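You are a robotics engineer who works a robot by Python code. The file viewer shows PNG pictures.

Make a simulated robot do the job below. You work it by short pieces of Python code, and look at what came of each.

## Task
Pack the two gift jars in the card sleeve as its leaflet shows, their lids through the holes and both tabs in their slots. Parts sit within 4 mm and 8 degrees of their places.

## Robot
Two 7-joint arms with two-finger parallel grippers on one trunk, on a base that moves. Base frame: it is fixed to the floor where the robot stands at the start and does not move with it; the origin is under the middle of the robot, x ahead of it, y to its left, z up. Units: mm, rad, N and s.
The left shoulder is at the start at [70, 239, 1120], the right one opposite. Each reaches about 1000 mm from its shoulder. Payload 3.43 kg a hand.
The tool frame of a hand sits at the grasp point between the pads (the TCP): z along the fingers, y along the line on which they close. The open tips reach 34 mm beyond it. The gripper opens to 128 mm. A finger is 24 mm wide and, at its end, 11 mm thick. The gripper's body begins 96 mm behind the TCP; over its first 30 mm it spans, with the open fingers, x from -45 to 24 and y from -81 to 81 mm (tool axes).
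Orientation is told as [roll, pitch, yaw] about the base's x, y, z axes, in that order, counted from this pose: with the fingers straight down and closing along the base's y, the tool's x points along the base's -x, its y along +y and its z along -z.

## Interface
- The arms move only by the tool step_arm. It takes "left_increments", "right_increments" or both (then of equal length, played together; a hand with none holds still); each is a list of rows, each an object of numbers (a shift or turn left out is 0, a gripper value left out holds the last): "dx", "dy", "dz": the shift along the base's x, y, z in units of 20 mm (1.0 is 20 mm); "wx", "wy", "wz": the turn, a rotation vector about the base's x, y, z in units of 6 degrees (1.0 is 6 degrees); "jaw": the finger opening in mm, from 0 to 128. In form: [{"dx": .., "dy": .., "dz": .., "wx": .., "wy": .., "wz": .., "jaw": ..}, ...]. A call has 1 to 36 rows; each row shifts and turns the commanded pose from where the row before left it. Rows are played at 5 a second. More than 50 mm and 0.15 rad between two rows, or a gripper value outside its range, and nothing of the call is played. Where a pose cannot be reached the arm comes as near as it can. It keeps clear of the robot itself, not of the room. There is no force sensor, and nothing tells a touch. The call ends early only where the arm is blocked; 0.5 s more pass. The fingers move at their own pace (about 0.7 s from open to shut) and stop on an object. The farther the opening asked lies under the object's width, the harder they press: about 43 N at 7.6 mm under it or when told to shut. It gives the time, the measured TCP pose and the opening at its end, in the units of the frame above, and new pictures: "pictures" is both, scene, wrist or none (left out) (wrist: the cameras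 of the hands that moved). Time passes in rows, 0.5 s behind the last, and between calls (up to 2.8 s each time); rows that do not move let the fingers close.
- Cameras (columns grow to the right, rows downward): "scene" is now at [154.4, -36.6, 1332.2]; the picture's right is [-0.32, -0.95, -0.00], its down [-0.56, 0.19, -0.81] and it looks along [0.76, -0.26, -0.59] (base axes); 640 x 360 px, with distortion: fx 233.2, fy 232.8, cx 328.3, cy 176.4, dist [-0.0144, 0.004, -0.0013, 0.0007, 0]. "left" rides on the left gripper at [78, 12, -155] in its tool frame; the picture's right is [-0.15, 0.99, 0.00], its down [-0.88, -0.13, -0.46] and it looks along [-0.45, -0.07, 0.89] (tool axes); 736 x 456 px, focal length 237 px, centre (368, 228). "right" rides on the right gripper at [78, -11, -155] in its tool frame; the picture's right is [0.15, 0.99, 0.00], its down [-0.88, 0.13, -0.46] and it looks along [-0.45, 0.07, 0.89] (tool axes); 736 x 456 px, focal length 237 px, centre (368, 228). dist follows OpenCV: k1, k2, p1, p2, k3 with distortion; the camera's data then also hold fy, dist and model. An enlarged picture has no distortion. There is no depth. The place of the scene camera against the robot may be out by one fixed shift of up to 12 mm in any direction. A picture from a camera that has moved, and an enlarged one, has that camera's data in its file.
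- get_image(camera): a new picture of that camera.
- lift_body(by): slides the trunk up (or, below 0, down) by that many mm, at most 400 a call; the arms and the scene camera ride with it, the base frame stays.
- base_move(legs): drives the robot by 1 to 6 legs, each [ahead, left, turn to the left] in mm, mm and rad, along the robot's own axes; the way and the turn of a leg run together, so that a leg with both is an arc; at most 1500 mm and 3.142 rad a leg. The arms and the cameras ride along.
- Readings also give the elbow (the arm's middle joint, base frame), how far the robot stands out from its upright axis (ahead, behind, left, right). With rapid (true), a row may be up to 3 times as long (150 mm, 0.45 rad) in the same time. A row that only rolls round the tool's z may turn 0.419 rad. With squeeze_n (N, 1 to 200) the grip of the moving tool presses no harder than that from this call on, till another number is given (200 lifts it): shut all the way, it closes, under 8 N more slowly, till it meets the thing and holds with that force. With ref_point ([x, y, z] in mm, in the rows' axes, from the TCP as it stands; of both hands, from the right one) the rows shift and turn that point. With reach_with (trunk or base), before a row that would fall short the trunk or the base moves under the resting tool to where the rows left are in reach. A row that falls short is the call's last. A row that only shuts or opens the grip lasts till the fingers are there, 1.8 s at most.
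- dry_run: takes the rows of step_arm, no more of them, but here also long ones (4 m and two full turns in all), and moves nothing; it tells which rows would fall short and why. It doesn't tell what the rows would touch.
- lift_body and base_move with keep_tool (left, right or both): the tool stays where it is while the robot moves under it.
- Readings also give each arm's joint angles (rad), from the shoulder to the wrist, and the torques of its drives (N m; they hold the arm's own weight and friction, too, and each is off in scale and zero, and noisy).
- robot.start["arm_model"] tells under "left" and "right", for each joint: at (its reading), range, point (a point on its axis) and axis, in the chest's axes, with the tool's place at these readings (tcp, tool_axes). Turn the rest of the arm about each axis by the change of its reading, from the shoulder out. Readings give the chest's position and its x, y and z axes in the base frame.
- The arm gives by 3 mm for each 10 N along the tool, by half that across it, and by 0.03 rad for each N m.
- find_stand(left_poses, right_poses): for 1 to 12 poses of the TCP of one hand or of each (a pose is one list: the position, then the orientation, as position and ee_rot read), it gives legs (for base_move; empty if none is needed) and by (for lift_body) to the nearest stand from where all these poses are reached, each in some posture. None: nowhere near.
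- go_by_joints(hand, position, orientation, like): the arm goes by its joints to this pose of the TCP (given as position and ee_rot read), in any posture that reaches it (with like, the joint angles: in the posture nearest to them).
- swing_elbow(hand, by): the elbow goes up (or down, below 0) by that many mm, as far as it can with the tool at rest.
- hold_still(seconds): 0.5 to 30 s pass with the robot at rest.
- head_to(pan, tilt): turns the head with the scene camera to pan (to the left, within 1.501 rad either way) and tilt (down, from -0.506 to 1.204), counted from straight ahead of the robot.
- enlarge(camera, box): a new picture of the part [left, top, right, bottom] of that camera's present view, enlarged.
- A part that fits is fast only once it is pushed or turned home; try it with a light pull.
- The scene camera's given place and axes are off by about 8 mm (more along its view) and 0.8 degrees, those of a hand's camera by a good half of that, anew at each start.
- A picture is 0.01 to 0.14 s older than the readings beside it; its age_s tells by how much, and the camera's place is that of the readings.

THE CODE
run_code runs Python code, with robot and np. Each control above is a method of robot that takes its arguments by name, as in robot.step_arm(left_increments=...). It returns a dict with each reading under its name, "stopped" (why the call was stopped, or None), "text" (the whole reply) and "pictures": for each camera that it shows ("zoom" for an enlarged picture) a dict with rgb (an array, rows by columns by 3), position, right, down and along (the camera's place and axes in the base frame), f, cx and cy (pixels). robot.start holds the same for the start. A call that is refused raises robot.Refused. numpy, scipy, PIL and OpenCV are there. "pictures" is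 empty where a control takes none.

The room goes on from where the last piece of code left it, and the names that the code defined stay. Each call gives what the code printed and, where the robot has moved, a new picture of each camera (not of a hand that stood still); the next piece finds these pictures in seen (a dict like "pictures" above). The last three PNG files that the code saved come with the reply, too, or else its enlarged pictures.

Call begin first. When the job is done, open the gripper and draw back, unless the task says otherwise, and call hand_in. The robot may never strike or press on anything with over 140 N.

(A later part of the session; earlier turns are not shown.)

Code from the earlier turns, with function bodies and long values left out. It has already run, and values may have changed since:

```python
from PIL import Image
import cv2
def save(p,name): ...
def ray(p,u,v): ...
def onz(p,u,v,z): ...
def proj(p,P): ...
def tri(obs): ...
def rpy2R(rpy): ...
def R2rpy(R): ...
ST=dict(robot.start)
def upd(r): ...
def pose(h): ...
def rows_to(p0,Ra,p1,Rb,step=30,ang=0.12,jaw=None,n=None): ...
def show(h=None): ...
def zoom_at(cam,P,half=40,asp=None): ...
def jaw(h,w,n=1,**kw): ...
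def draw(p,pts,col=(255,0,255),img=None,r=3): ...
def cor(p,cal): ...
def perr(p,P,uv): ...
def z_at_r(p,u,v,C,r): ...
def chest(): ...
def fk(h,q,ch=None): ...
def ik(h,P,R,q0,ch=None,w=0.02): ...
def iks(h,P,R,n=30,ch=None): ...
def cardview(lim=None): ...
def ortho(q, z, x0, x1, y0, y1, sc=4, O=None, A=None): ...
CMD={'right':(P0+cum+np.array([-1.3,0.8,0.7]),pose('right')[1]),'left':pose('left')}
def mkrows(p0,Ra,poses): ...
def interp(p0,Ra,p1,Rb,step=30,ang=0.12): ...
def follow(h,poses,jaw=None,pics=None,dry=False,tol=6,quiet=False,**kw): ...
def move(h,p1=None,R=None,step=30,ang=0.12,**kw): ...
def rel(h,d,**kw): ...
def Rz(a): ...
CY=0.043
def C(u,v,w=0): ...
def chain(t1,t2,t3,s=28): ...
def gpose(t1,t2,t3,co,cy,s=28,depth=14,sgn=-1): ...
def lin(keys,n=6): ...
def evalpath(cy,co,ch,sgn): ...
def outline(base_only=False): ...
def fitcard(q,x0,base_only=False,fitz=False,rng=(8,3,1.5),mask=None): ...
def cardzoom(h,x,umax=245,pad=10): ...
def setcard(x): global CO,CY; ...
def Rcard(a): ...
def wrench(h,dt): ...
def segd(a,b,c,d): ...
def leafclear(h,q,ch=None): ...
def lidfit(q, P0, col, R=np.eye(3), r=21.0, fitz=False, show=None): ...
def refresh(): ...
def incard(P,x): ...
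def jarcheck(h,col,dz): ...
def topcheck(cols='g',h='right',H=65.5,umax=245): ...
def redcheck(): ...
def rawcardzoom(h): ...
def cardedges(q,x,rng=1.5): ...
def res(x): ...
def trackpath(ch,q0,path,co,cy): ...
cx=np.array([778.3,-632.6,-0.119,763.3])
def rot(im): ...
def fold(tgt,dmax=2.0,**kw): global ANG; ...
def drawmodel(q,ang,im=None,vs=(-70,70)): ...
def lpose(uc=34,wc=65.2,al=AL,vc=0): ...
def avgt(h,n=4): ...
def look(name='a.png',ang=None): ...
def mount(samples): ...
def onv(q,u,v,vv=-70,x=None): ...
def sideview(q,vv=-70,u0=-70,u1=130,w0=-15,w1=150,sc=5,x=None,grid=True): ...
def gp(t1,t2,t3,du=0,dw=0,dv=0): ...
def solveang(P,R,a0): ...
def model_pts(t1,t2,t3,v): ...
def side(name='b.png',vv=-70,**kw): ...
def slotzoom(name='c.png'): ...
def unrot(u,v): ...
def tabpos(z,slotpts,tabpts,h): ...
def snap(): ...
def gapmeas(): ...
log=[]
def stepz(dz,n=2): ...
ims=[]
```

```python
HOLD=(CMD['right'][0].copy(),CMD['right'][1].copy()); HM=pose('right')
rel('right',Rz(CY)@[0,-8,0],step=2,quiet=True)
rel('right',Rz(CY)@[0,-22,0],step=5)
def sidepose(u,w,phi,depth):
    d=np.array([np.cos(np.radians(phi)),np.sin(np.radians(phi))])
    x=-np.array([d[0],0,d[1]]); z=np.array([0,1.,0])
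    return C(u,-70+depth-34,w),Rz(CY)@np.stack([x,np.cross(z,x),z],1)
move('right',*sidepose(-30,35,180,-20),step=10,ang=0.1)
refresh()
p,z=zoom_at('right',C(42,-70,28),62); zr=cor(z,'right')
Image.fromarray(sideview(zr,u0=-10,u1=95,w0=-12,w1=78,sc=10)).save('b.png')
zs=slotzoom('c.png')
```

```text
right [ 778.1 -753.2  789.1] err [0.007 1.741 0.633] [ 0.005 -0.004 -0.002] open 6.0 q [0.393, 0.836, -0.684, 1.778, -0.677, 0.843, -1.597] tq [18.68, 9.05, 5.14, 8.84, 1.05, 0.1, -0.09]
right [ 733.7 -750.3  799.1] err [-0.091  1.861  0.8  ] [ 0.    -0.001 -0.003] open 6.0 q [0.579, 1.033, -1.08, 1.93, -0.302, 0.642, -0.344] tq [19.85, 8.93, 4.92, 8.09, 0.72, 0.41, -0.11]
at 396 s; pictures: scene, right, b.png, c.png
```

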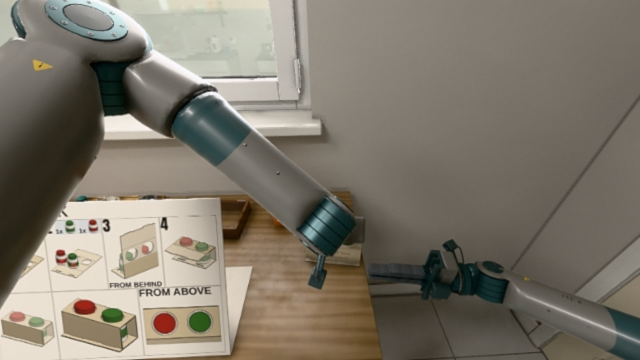

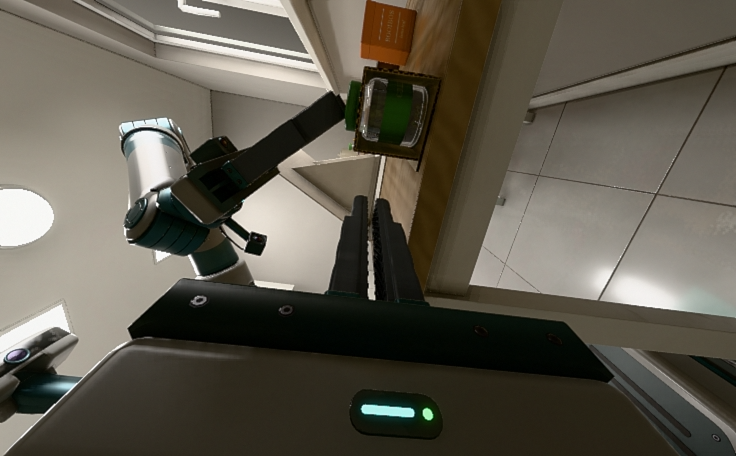

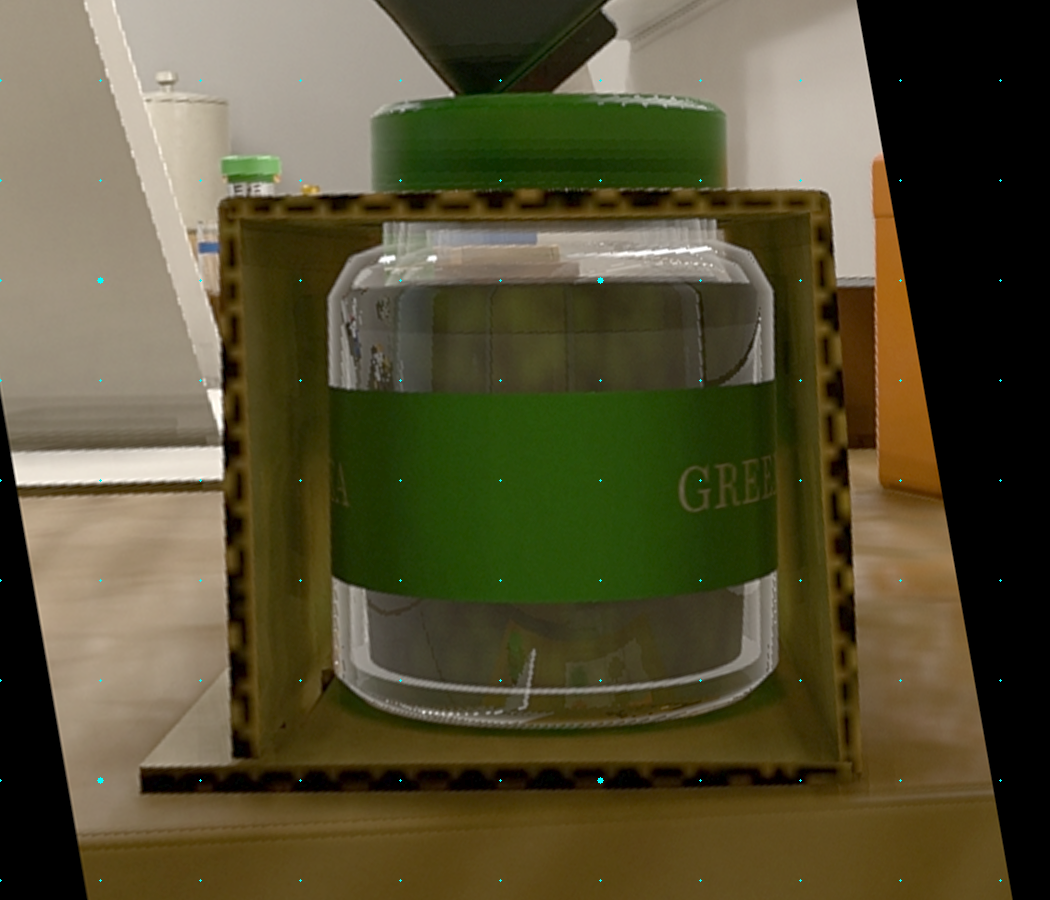

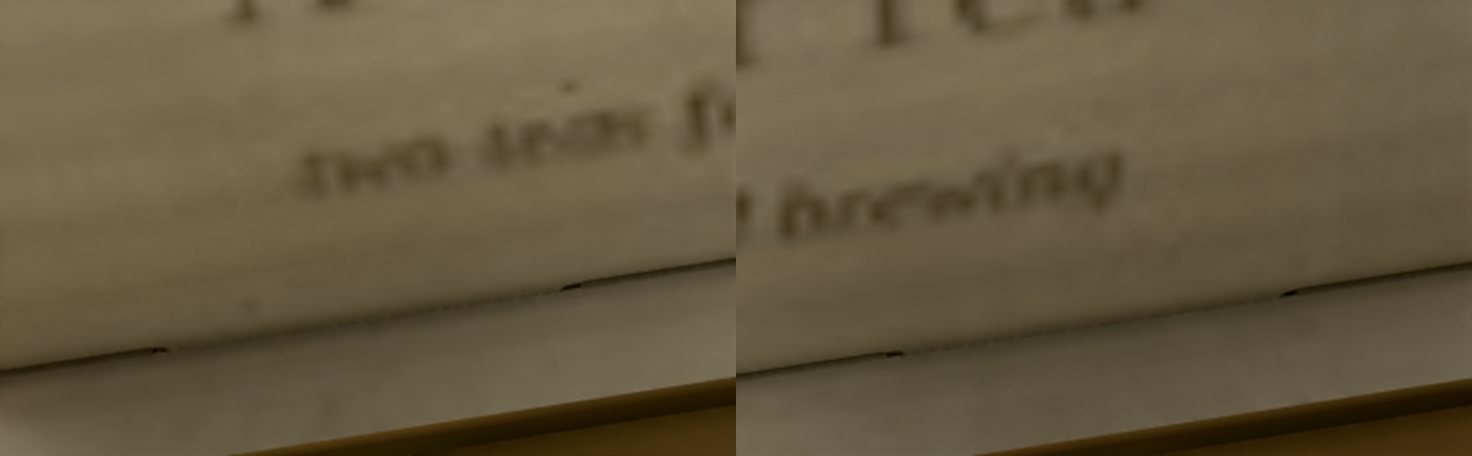

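```python
Ph=HOLD[0]+np.array([0,0,3.0]); Rh=HOLD[1]
move('right',Ph+Rz(CY)@[0,-32,0],R=Rh,step=10,ang=0.1,jaw=8)
move('right',Ph+Rz(CY)@[0,-16,0],step=5)
refresh(); p,z=zoom_at('right',C(15,-70,35),45); zr=cor(z,'right'); a=zr['rgb']
print(incard(pose('right')[0],cx),incard(HM[0],cx))
save(zr,'a.png')
```

```text
right [ 777.2 -756.4  791.3] err [-0.655  0.526 -0.167] [ 0.002 -0.001  0.001] open 8.3 q [0.396, 0.841, -0.681, 1.784, -0.677, 0.848, -1.587] tq [20.89, 9.74, 5.29, 8.95, 0.94, 0.09, -0.13]
right [ 779.6 -739.5  792.9] err [-0.155  1.54   1.433] [0.002 0.001 0.001] open 8.3 q [0.412, 0.82, -0.702, 1.791, -0.703, 0.82, -1.566] tq [20.85, 7.78, 4.41, 9.37, 0.93, -0.16, -0.07]
[  13.771 -105.914   29.6  ] [ 13.714 -91.116  27.6  ]
at 401 s; pictures: scene, right, a.png
```

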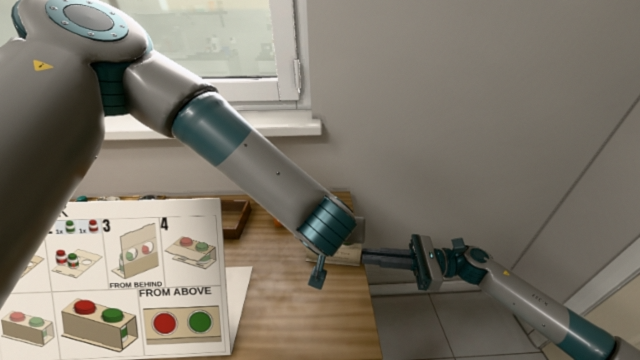

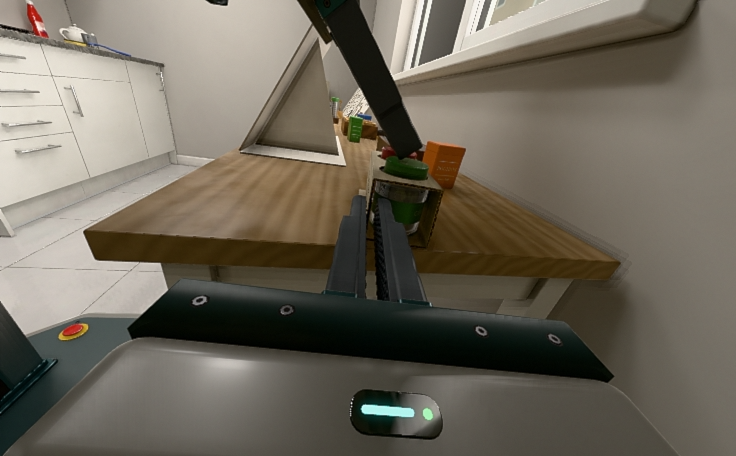

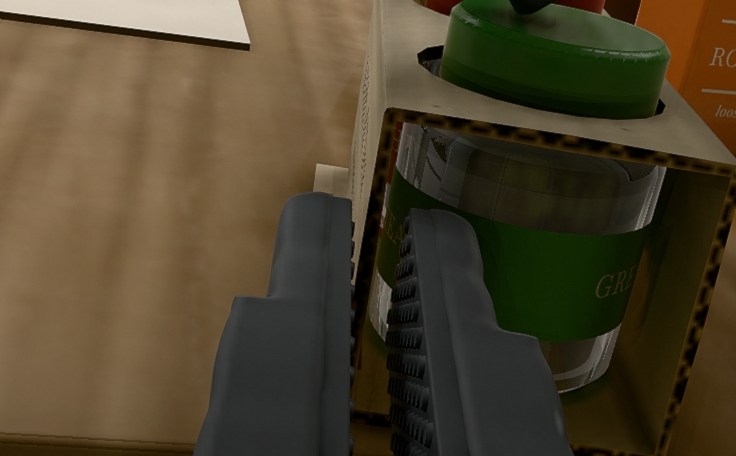

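```python
rel('right',Rz(CY)@[-0.3,14.5,0],step=2.5)
ims=[]
stepz(0,4)
jaw('right',0,1,squeeze_n=30)
stepz(0,4)
def gappx():
    # mean darkness of the seam beside the tab as a gap measure
    im=ims[-1].astype(float).mean(2); g=[]
    for x in range(40,140,5):
        col=im[130:240,x]; g.append(np.clip(1-col/np.median(col),0,1)[np.clip(1-col/np.median(col),0,1)>0.2].sum())
    return np.mean(g)
g0=gappx(); print('gap',g0)
for k in range(4):
    stepz(0.8,3); g=gappx(); print('gap',g)
    if g>g0*2.2 or log[-1][2]-log[-1-k-1][2]>2.8: break
while len(ims)<6: ims.append(ims[-1]*0)
Image.fromarray(np.vstack([np.hstack(ims[i:i+3]) for i in (0,3)])).save('c.png')
```

```text
right [ 782.2 -725.3  792.8] err [1.022 1.307 1.333] [ 0.002  0.001 -0.001] open 8.3 q [0.428, 0.798, -0.723, 1.798, -0.728, 0.794, -1.546] tq [21.56, 7.9, 4.44, 9.32, 0.86, -0.07, -0.02]
791.5 [ 782.3 -725.3  792.7] [20.855  7.987  4.52   9.163  0.992 -0.037] [802.7, -634.5, 864.4] 17.32
right opening 2.0
791.5 [ 781.9 -725.3  792.6] [18.588  7.928  3.297  8.76   0.557  0.458] [802.7, -634.5, 864.4] 17.46
gap 7.463287011573295
792.3 [ 781.9 -725.3  792.7] [19.82   8.913  4.37   9.5    1.063  0.603] [802.7, -634.5, 864.4] 16.16
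gap 7.421739771710101
793.1 [ 782.1 -725.3  793.2] [22.687  7.473  4.81  12.08   1.633  0.81 ] [802.7, -634.5, 864.4] 16.76
gap 7.332837916661167
at 412 s; pictures: scene, right, c.png
```

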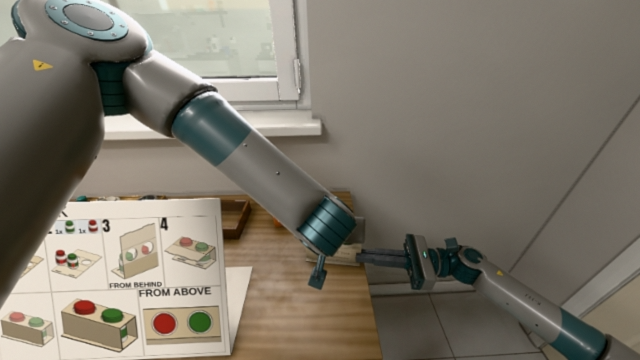

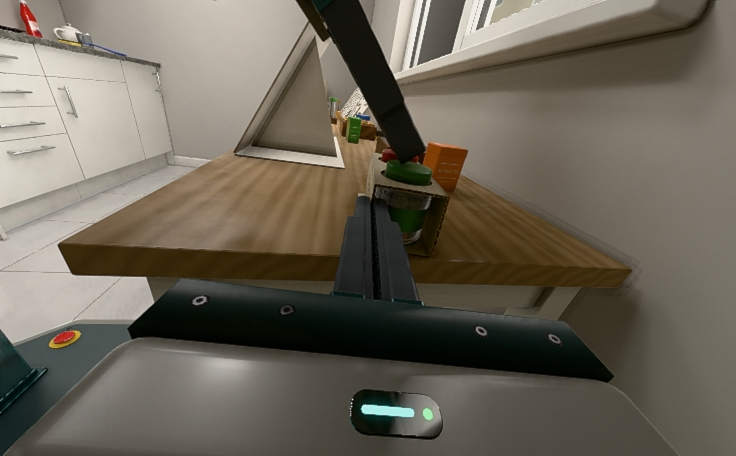

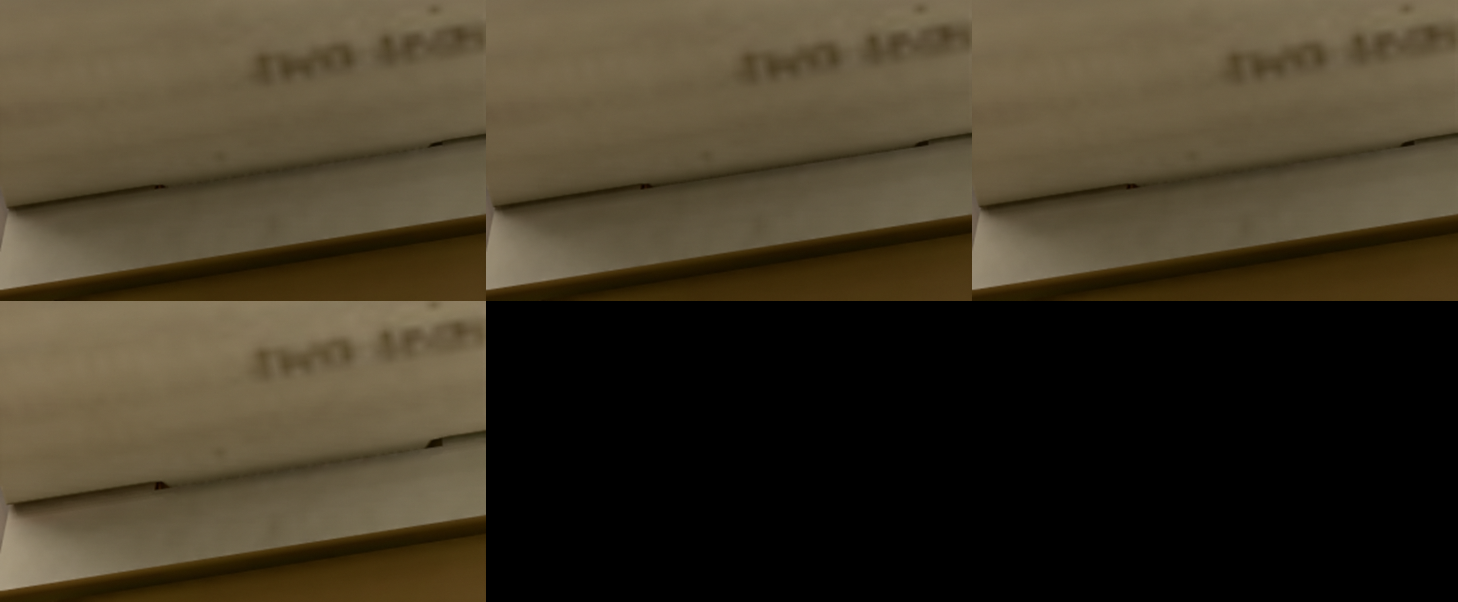

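```python
ims=[]
stepz(0,4)
stepz(0.7,4)
Image.fromarray(np.hstack(ims)).save('c.png')
```

```text
793.1 [ 782.1 -725.3  793.3] [22.65   7.055  4.675 11.938  1.485  0.78 ] [802.7, -634.5, 864.4] 16.57
793.8 [ 781.5 -724.6  793.8] [23.78   7.62   5.    13.018  1.825  0.638] [802.7, -634.5, 864.4] 17.29
at 417 s; pictures: scene, right, c.png
```

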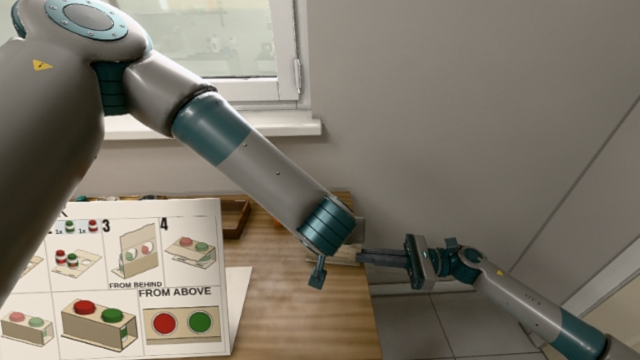

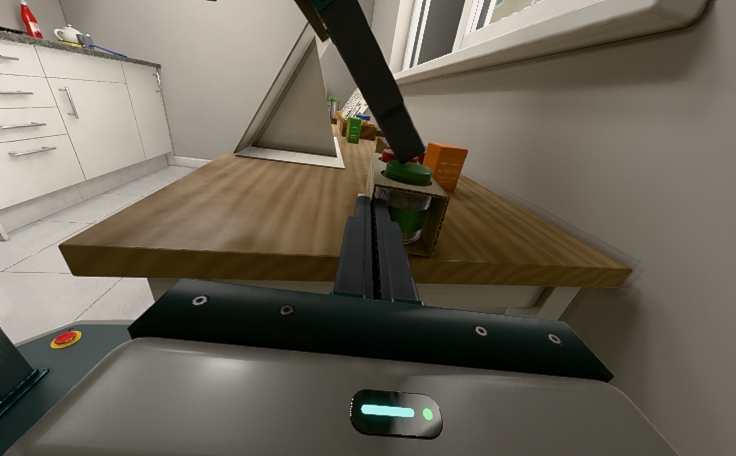

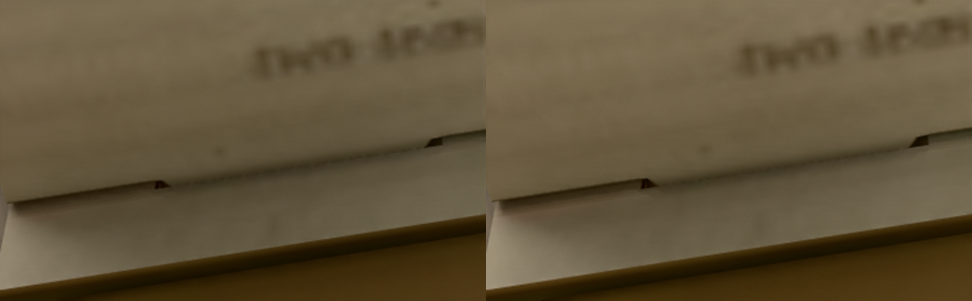

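```python
ims=[]
stepz(-3.0,2)
p0,Ra=CMD['right']; piv=C(14.6,0,0)
def rotv(a): 
    M=Rcard(np.radians(a)); return (piv+M@(p0-piv),M@Ra)
follow('right',[rotv(a) for a in np.linspace(0,2.6,7)[1:]],tol=10)
stepz(0,2)
stepz(-3.5,2)
stepz(3.0,2)
jaw('right',6.5,2); stepz(0,2)
while len(ims)<6: ims.append(ims[-1]*0)
Image.fromarray(np.vstack([np.hstack(ims[i:i+3]) for i in (0,3)])).save('c.png')
rel('right',Rz(CY)@[0,-8,0],step=2,quiet=True)
rel('right',Rz(CY)@[0,-22,0],step=5)
move('right',*sidepose(-30,35,180,-20),step=10,ang=0.1)
refresh()
p,z=zoom_at('right',C(42,-70,28),62); zr=cor(z,'right')
Image.fromarray(sideview(zr,u0=-10,u1=95,w0=-12,w1=78,sc=10)).save('b.png')
```

```text
790.8 [ 781.2 -724.6  793.3] [19.23   8.48   3.77  10.785  1.06   1.03 ] [802.7, -634.5, 864.4] 16.79
right [ 781.6 -724.7  793.8] err [-0.816  2.055  3.035] [-0.    -0.023 -0.002] open 2.1 q [0.429, 0.799, -0.724, 1.799, -0.723, 0.787, -1.524] tq [18.43, 9.33, 3.07, 6.35, 0.58, -0.17, 0.37]
790.8 [ 781.8 -724.7  793.7] [17.515  8.365  2.925  5.45   0.13  -0.2  ] [802.7, -634.5, 864.4] 17.75
787.3 [ 782.1 -725.4  792.4] [14.565  9.465  1.645  2.23  -0.885 -0.415] [802.6, -634.5, 864.4] 16.92
790.3 [ 781.2 -724.4  793.3] [18.535  8.67   3.845  5.245  0.125 -0.735] [802.7, -634.5, 864.4] 17.62
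right opening 5.9
790.3 [ 783.8 -726.   791.5] [20.745  7.26   3.94   9.07   0.92   0.04 ] [802.7, -634.5, 864.4] 16.94
right [ 777.3 -755.8  790. ] err [-1.554  0.742 -0.265] [ 0.004 -0.006  0.001] open 5.9 q [0.394, 0.838, -0.681, 1.778, -0.677, 0.85, -1.55] tq [19.27, 8.83, 4.42, 9.28, 1.14, 0.0, -0.06]
right [ 734.5 -751.   799.3] err [0.709 1.161 1.   ] [-0.001  0.001 -0.001] open 5.9 q [0.569, 1.03, -1.061, 1.929, -0.319, 0.651, -0.321] tq [19.92, 9.46, 4.42, 8.11, 0.9, 0.47, -0.2]
at 436 s; pictures: scene, right, c.png, b.png
```

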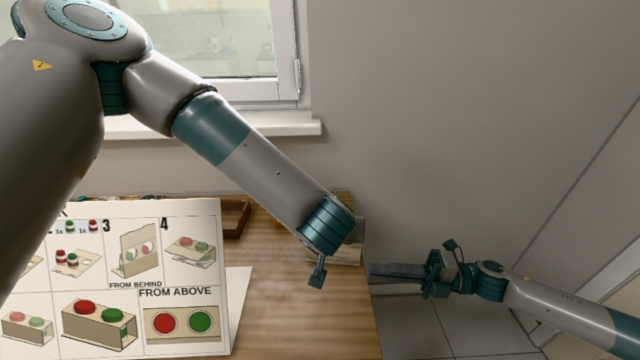

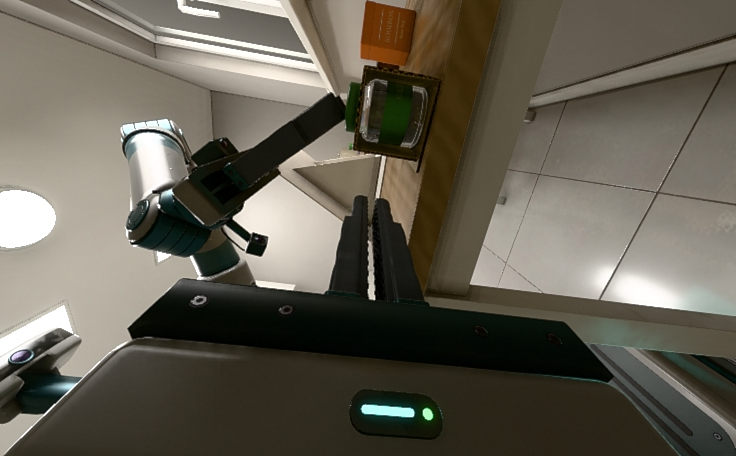

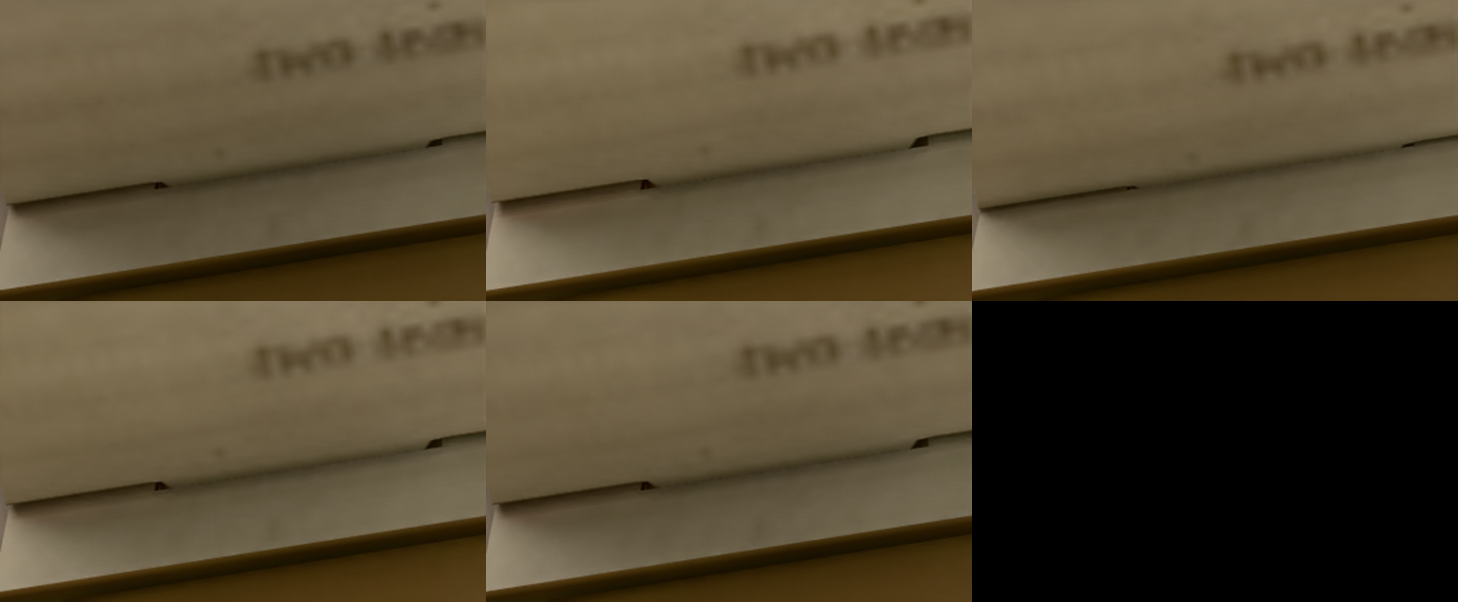

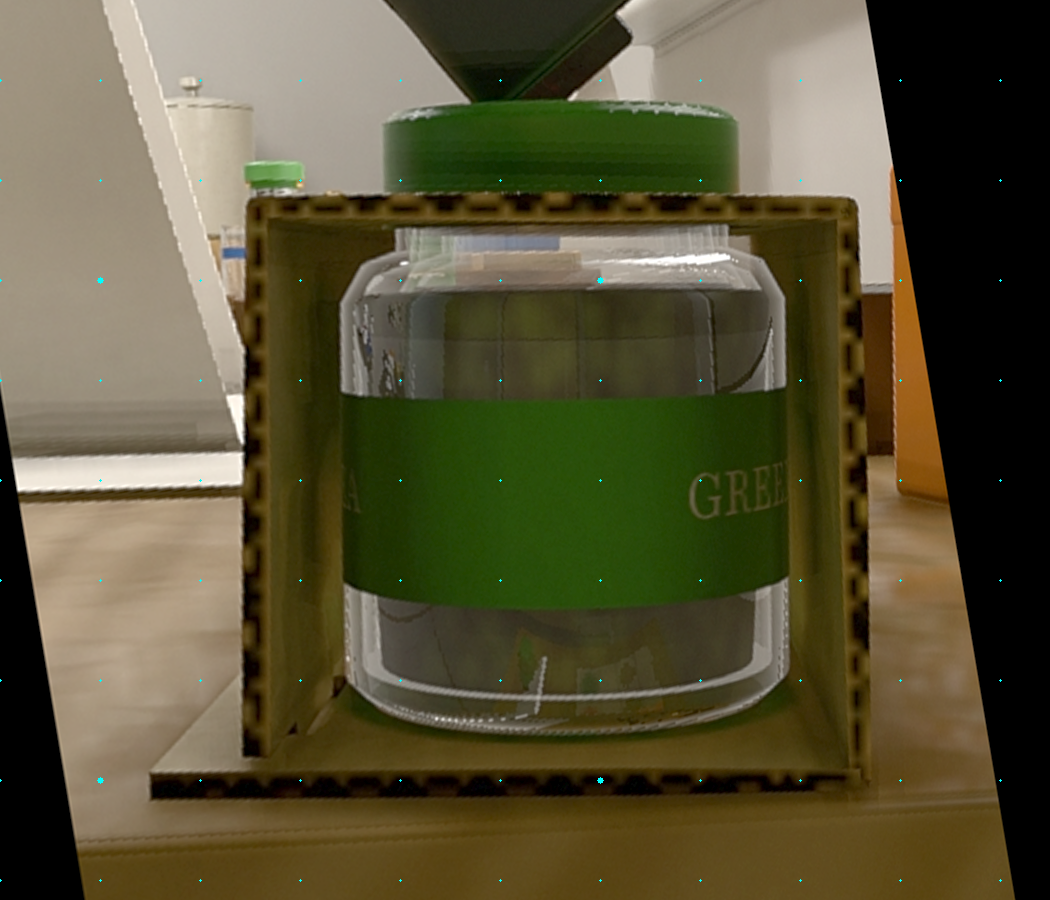

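```python
def sidecrop():
    p,z=zoom_at('right',C(42,-70,28),62); zr=cor(z,'right')
    return sideview(zr,u0=-2,u1=84,w0=-6,w1=74,sc=8,grid=False)
def gapview():
    p,z=zoom_at('right',C(13,-70,2),20); zr=cor(z,'right')
    return sideview(zr,u0=0,u1=28,w0=-5,w1=11,sc=24,grid=False)
G=[gapview()]
rel('left',Rz(CY)@[-1.5,0,5.0],step=1.5,tol=10,quiet=True)
move('left',*lpose(35,85),step=5)
refresh(); G.append(gapview())
move('left',*lpose(16,85),step=10,jaw=0); jaw('left',0)
move('left',*lpose(16,65),step=5)
refresh()
zr,zl=side(u0=-10,u1=95,w0=-12,w1=100,sc=8)
Image.fromarray(np.hstack(G)).save('c.png')
```

```text
left [ 798.2 -634.8  879.4] err [-2.28   0.452 -2.659] [-0.002  0.003  0.001] open 55.1 q [2.051, 0.12, -2.126, 2.218, -2.166, 1.206, -0.967] tq [21.89, 2.46, 5.26, -1.41, -0.3, 0.31, -0.23]
left [ 781.  -631.8  880.5] err [-0.614  1.196 -1.559] [-0.002  0.003  0.001] open 38.8 q [2.054, 0.113, -2.112, 2.267, -2.166, 1.241, -0.925] tq [21.93, 2.93, 4.71, -0.76, -0.26, 0.46, -0.21]
left opening 15.4
left [ 779.9 -633.1  860.4] err [-1.714 -0.104 -1.659] [-0.003  0.003  0.001] open 0.0 q [2.019, 0.098, -2.145, 2.265, -2.217, 1.246, -0.89] tq [20.7, 2.17, 4.01, 0.28, -0.26, 0.54, -0.06]
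at 443 s; pictures: scene, left, a.png, b.png, c.png
```

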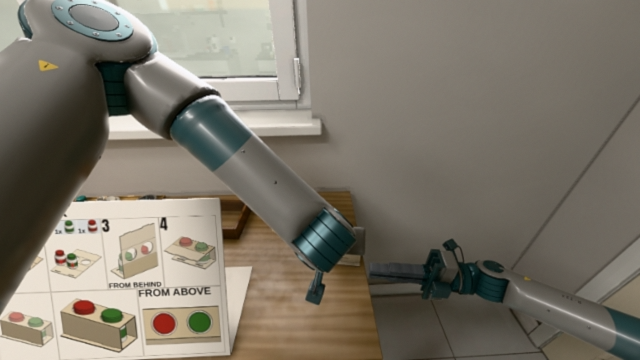

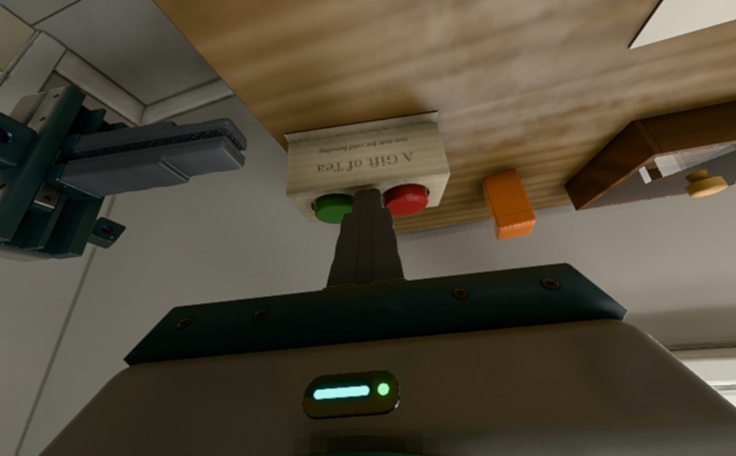

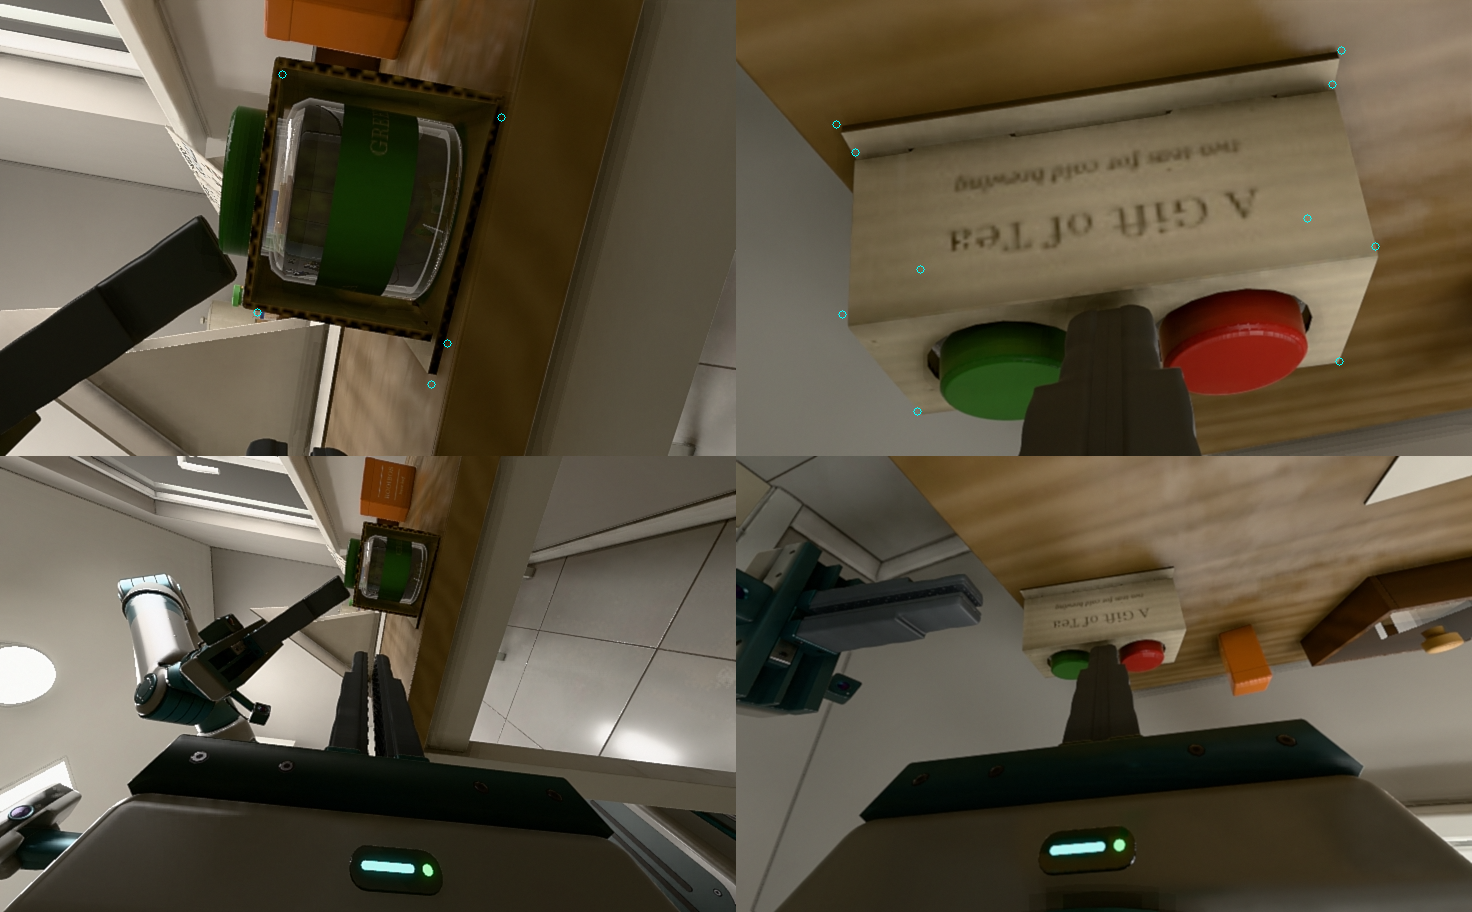

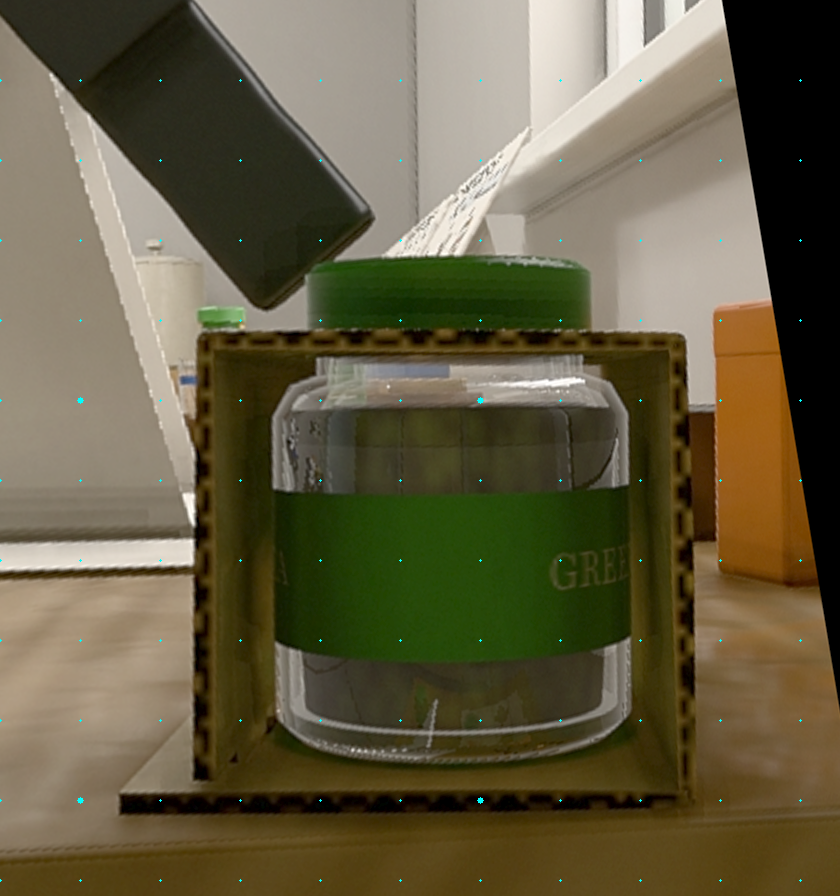

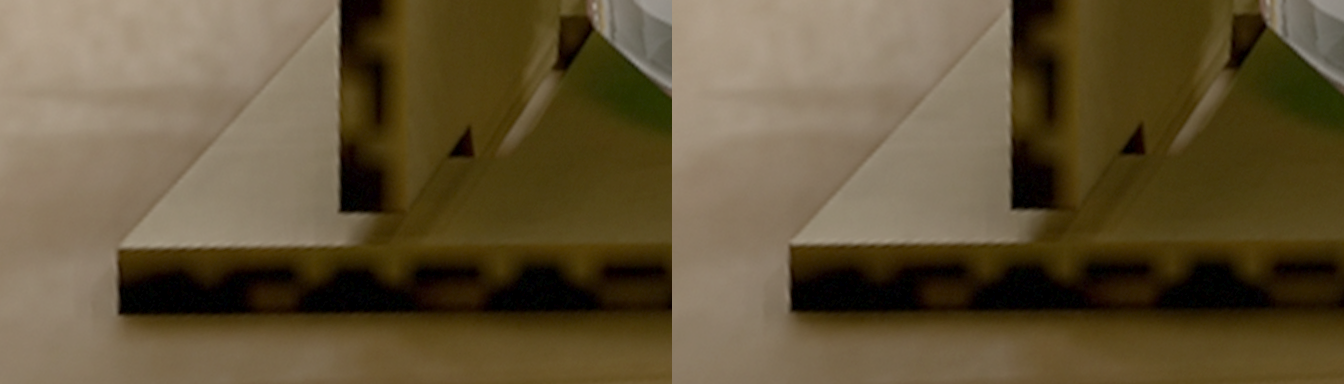

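```python
rel('left',Rz(CY)@[1.5,0,-2.0],step=2)
tl0=avgt('left',2); G=[]
for k in range(12):
    rel('left',Rz(CY)@[0.25,0,-1.2],step=4,tol=14,quiet=True)
    t=avgt('left',1); print(ST['left_position'],(pose('left')[0]-CMD['left'][0]).round(1),t)
    if k%3==2: G.append(gapview())
    if tl0[0]-t[0]>9.5: break
G.append(gapview()); s1=sidecrop()
LP=CMD['left'][0].copy()
rel('left',Rz(CY)@[-2.0,0,10.0],step=1.0,tol=14)
rel('left',Rz(CY)@[0,0,8.0],step=4.0,tol=14)
refresh(); G.append(gapview()); s2=sidecrop()
while len(G)<6: G.append(G[-1]*0)
Image.fromarray(np.vstack([np.hstack(G[i:i+2]) for i in (0,2,4)])).save('c.png')
Image.fromarray(np.hstack([s1,s2])).save('b.png')
```

```text
left [ 781.5 -633.3  858.4] err [-1.604 -0.126 -1.659] [-0.003  0.003  0.001] open 0.0 q [2.014, 0.096, -2.147, 2.258, -2.22, 1.244, -0.892] tq [20.7, 2.67, 3.67, -0.85, -0.43, 0.3, -0.25]
[782.6, -632.6, 856.3] [-0.8  0.6 -2.6] [22.3   2.58  4.18 -1.37 -0.25  0.35 -0.19]
[783.0, -632.4, 853.9] [-0.6  0.8 -3.8] [20.8   1.9   4.08 -0.04 -0.04  0.44 -0.12]
[782.4, -631.3, 854.9] [-1.4  2.  -1.6] [20.25  3.85  3.5  -0.28 -0.15  0.19 -0.39]
[782.7, -633.0, 853.3] [-1.4  0.3 -2. ] [20.42  3.4   4.62 -0.86 -0.06  0.38 -0.19]
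[782.6, -632.9, 853.1] [-1.7  0.4 -1. ] [19.06  2.74  3.   -0.64 -0.03  0.5  -0.21]
[782.6, -632.9, 852.9] [-2.   0.5  0. ] [18.26  0.63  3.2  -0.18  0.11 -0.03 -0.1 ]
[782.5, -632.9, 852.8] [-2.3  0.5  1.1] [17.63  0.9   2.63  0.12  0.42 -0.27  0.  ]
[782.5, -632.9, 852.8] [-2.6  0.5  2.3] [16.82  2.52  2.36 -0.21  0.63 -0.33 -0.14]
[782.5, -632.9, 852.8] [-2.8  0.5  3.5] [16.93  1.43  1.61 -0.08  0.4  -0.67 -0.15]
[782.1, -632.2, 852.2] [-3.5  1.3  4.1] [15.11  1.25  0.61 -0.59  0.75 -1.   -0.17]
[782.1, -632.2, 852.2] [-3.7  1.3  5.3] [14.11  1.18  1.21 -0.68  0.89 -1.13 -0.21]
[782.1, -632.2, 852.1] [-4.   1.3  6.4] [12.55  0.31  0.7  -0.46  1.06 -1.39 -0.11]
left [ 782.4 -632.4  852.8] err [-1.696  0.893 -2.859] [-0.003  0.002  0.002] open 0.0 q [2.002, 0.096, -2.15, 2.258, -2.234, 1.251, -0.888] tq [21.46, 1.88, 4.96, -0.96, -0.06, 0.08, -0.12]
left [ 782.  -632.6  862.1] err [-2.096  0.693 -1.559] [-0.003  0.003  0.004] open 0.0 q [2.018, 0.101, -2.138, 2.26, -2.211, 1.246, -0.901] tq [22.0, 2.6, 3.3, -0.78, -0.31, 0.48, -0.19]
at 459 s; pictures: scene, c.png, b.png
```

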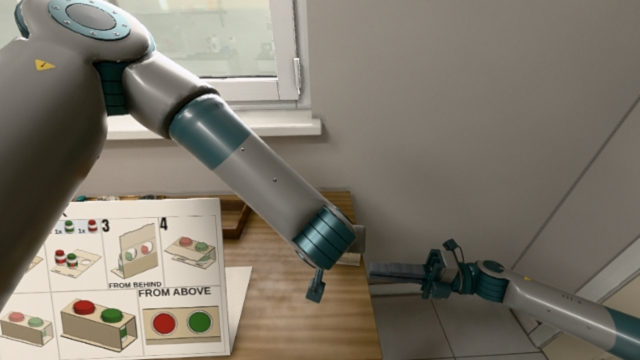

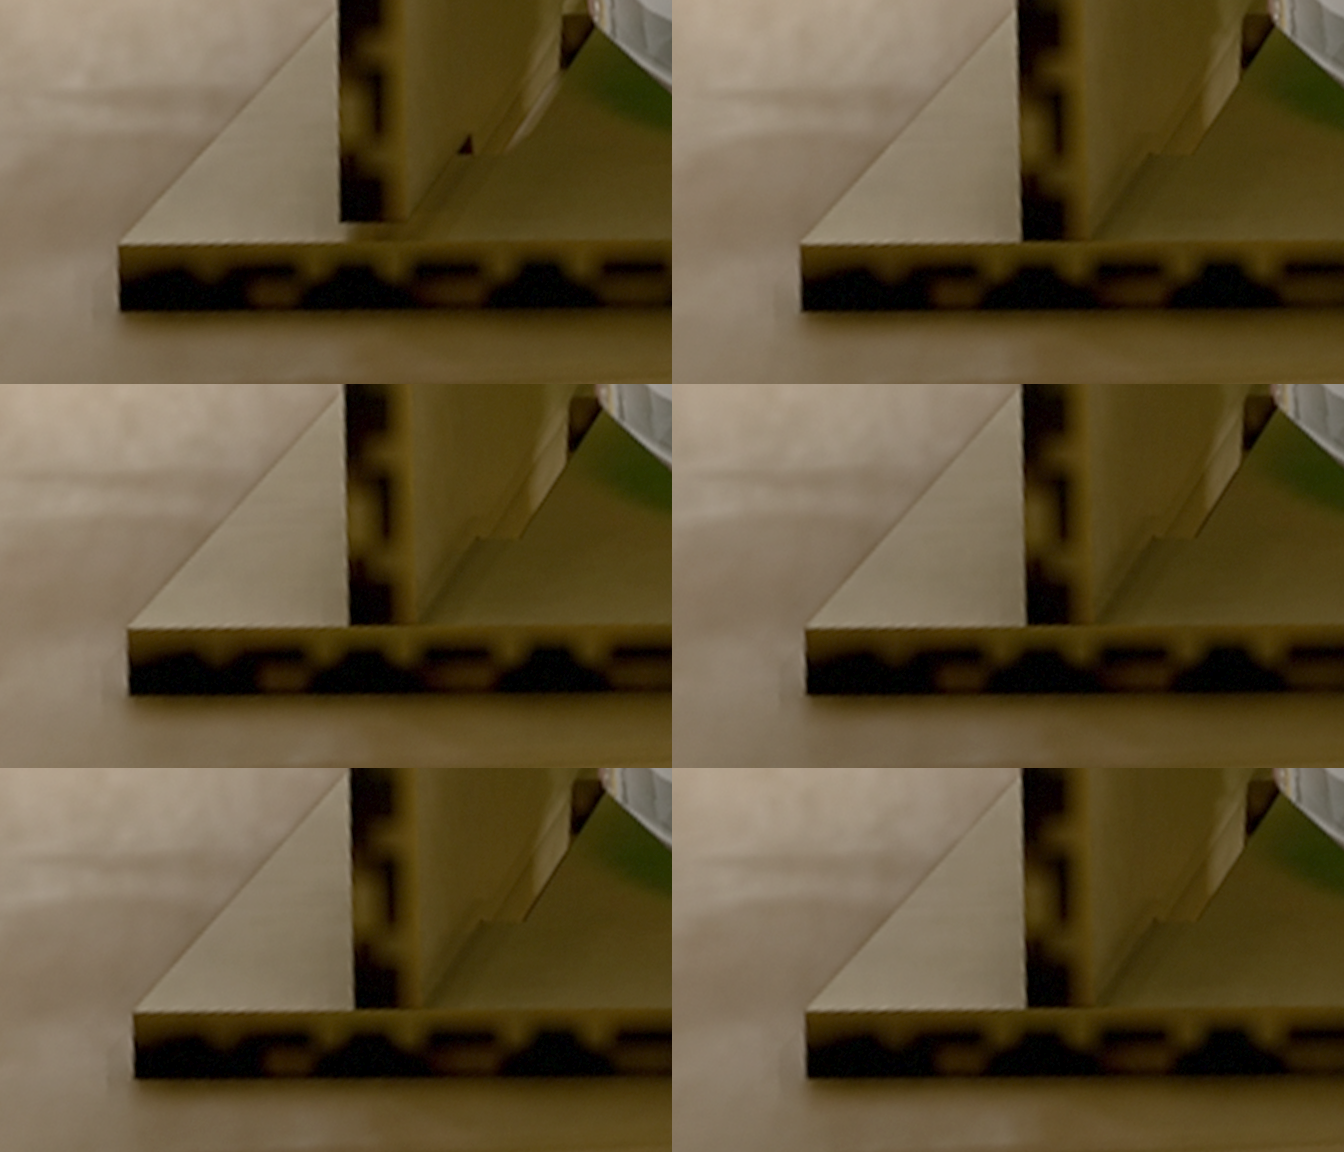

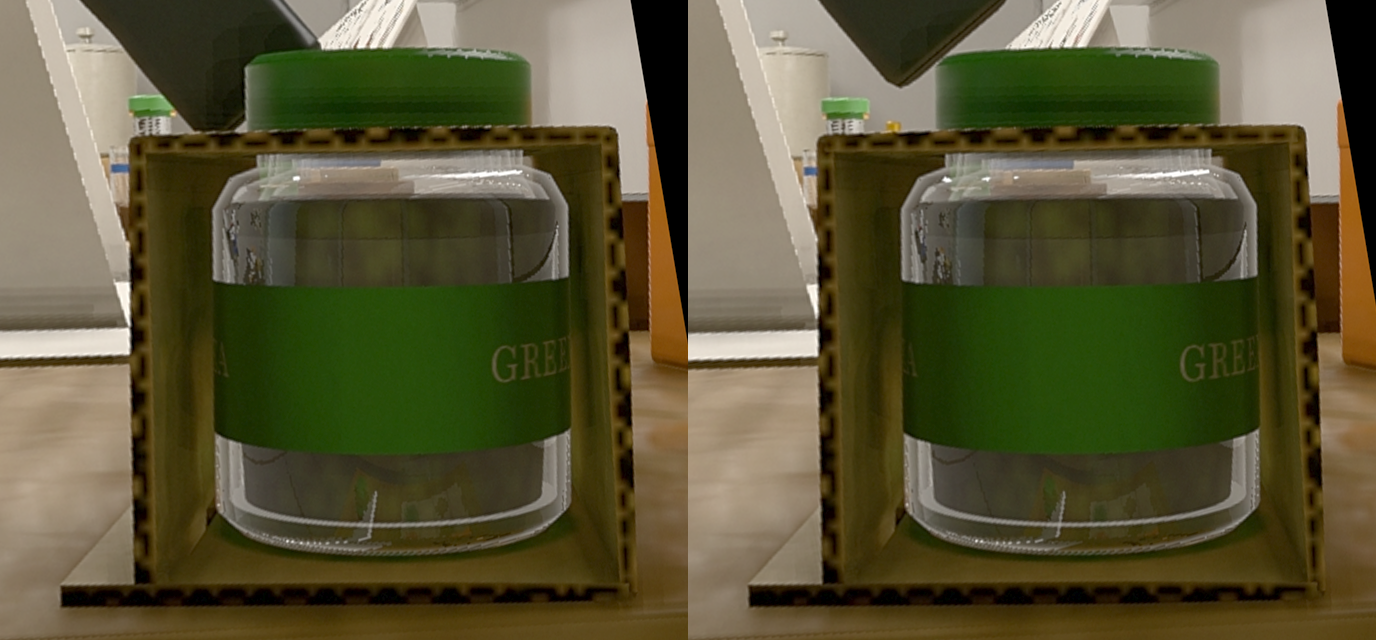

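```python
move('left',*lpose(10,130),step=15,jaw=110,quiet=True)
move('left',C(75,-10,160),R=rpy2R([0,0,CY]),step=20)
print(leafclear('left',ST['left_joint angles']))
refresh()
p,z=zoom_at('left',C(40,0,40),62); zt=cor(z,'left')
def topimg(zt,w,x=None):
    x=cx if x is None else x
    im=ortho(zt,w,-10,90,-85,85,6,np.array([x[0],x[1],x[3]]),Rz(x[2]))
    for u in range(0,90,10):
        for v in range(-80,81,10): cv2.circle(im,(int((85-v)*6),int((90-u)*6)),1,(0,255,255),-1)
    return im
Image.fromarray(np.vstack([topimg(zt,0),topimg(zt,57)])).save('a.png')
for col,v in (('g',-33),('r',33)):
    L,e=lidfit(zt,C(44,v,65.5),col); print(col,incard(L,cx),e)
```

```text
left [ 849.9 -649.8  922.4] err [-1.682  1.633 -0.9  ] [-0.001  0.003  0.001] open 109.9 q [1.965, 0.138, -1.937, 1.527, -1.152, 1.302, -1.998] tq [27.23, 2.88, 6.74, -2.44, 0.08, -0.03, 0.01]
[209, 206, 261]
g [ 44.707 -31.117  65.5  ] 0.05849894731409222
r [44.494 34.023 65.5  ] 0.04451073972295916
at 463 s; pictures: scene, left, a.png
```

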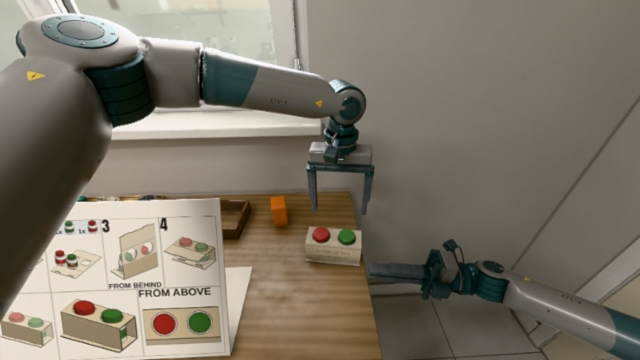

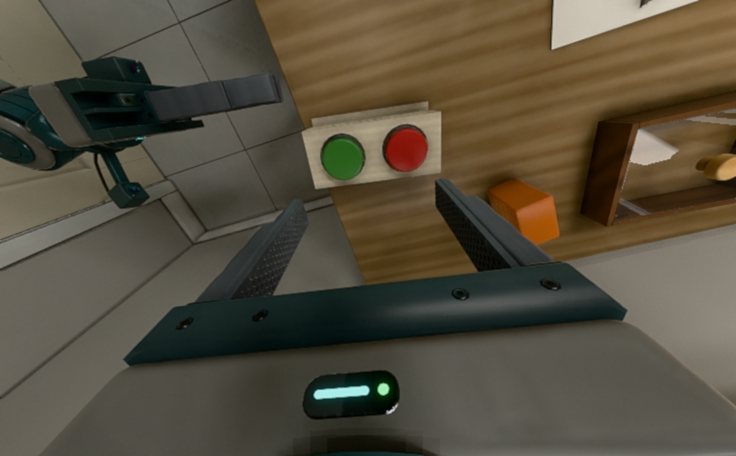

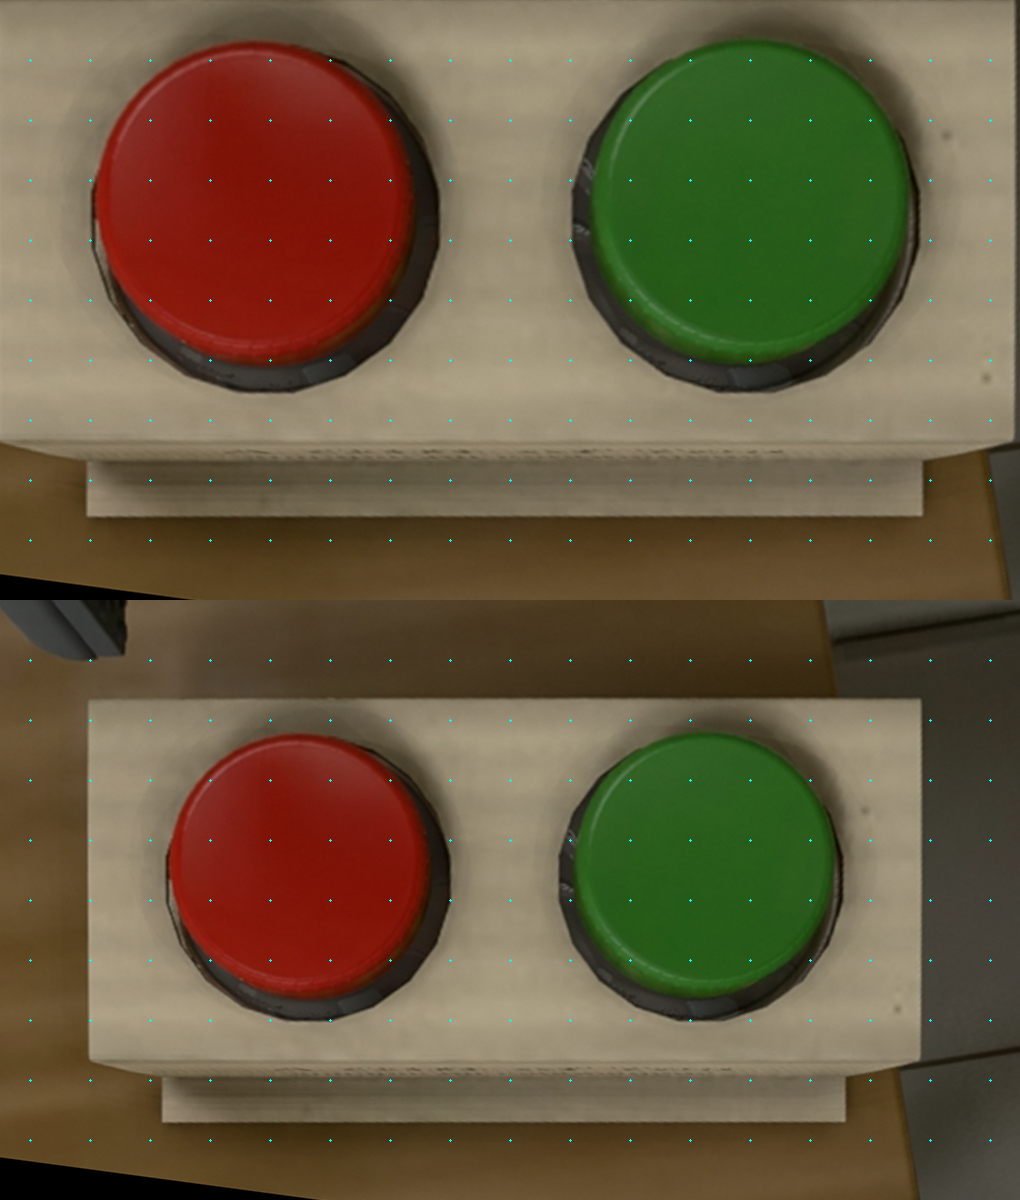

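```python
cx2=np.array([*C(3.9,0.9,0)[:2],-0.119,763.3])
def pushpose(x,depth):
    xx=np.array([0,0,1.]); z=np.array([0,1.,0])
    return np.array([x[0],x[1],x[3]])+Rz(x[2])@np.array([40.7,-70+depth-34,18]),Rz(x[2])@np.stack([xx,np.cross(z,xx),z],1)
move('right',*pushpose(cx2,-25),step=10,ang=0.1,jaw=52)
move('right',*pushpose(cx2,-6),step=5); jaw('right',52)
refresh()
p,z=zoom_at('right',C(44,-70,28),55); zr=cor(z,'right')
p,z=zoom_at('left',C(44,-60,30),55)
Image.fromarray(np.vstack([zr['rgb'],z['rgb']])).save('a.png')
print(incard(pose('right')[0],cx2))
```

```text
right [ 809.1 -762.8  780.7] err [ 1.723  2.289 -0.6  ] [ 0.001 -0.     0.005] open 51.7 q [0.447, 0.799, -0.689, 1.665, -0.672, 0.92, -1.599] tq [21.37, 8.65, 4.79, 8.46, 1.03, -0.01, -0.12]
right [ 809.7 -743.2  781.7] err [0.068 3.023 0.4  ] [0.002 0.001 0.002] open 51.7 q [0.463, 0.773, -0.71, 1.676, -0.698, 0.885, -1.576] tq [23.0, 7.3, 4.26, 8.66, 1.07, 0.03, -0.11]
right opening 51.7
[  40.841 -107.24    18.1  ]
at 468 s; pictures: scene, right, a.png
```

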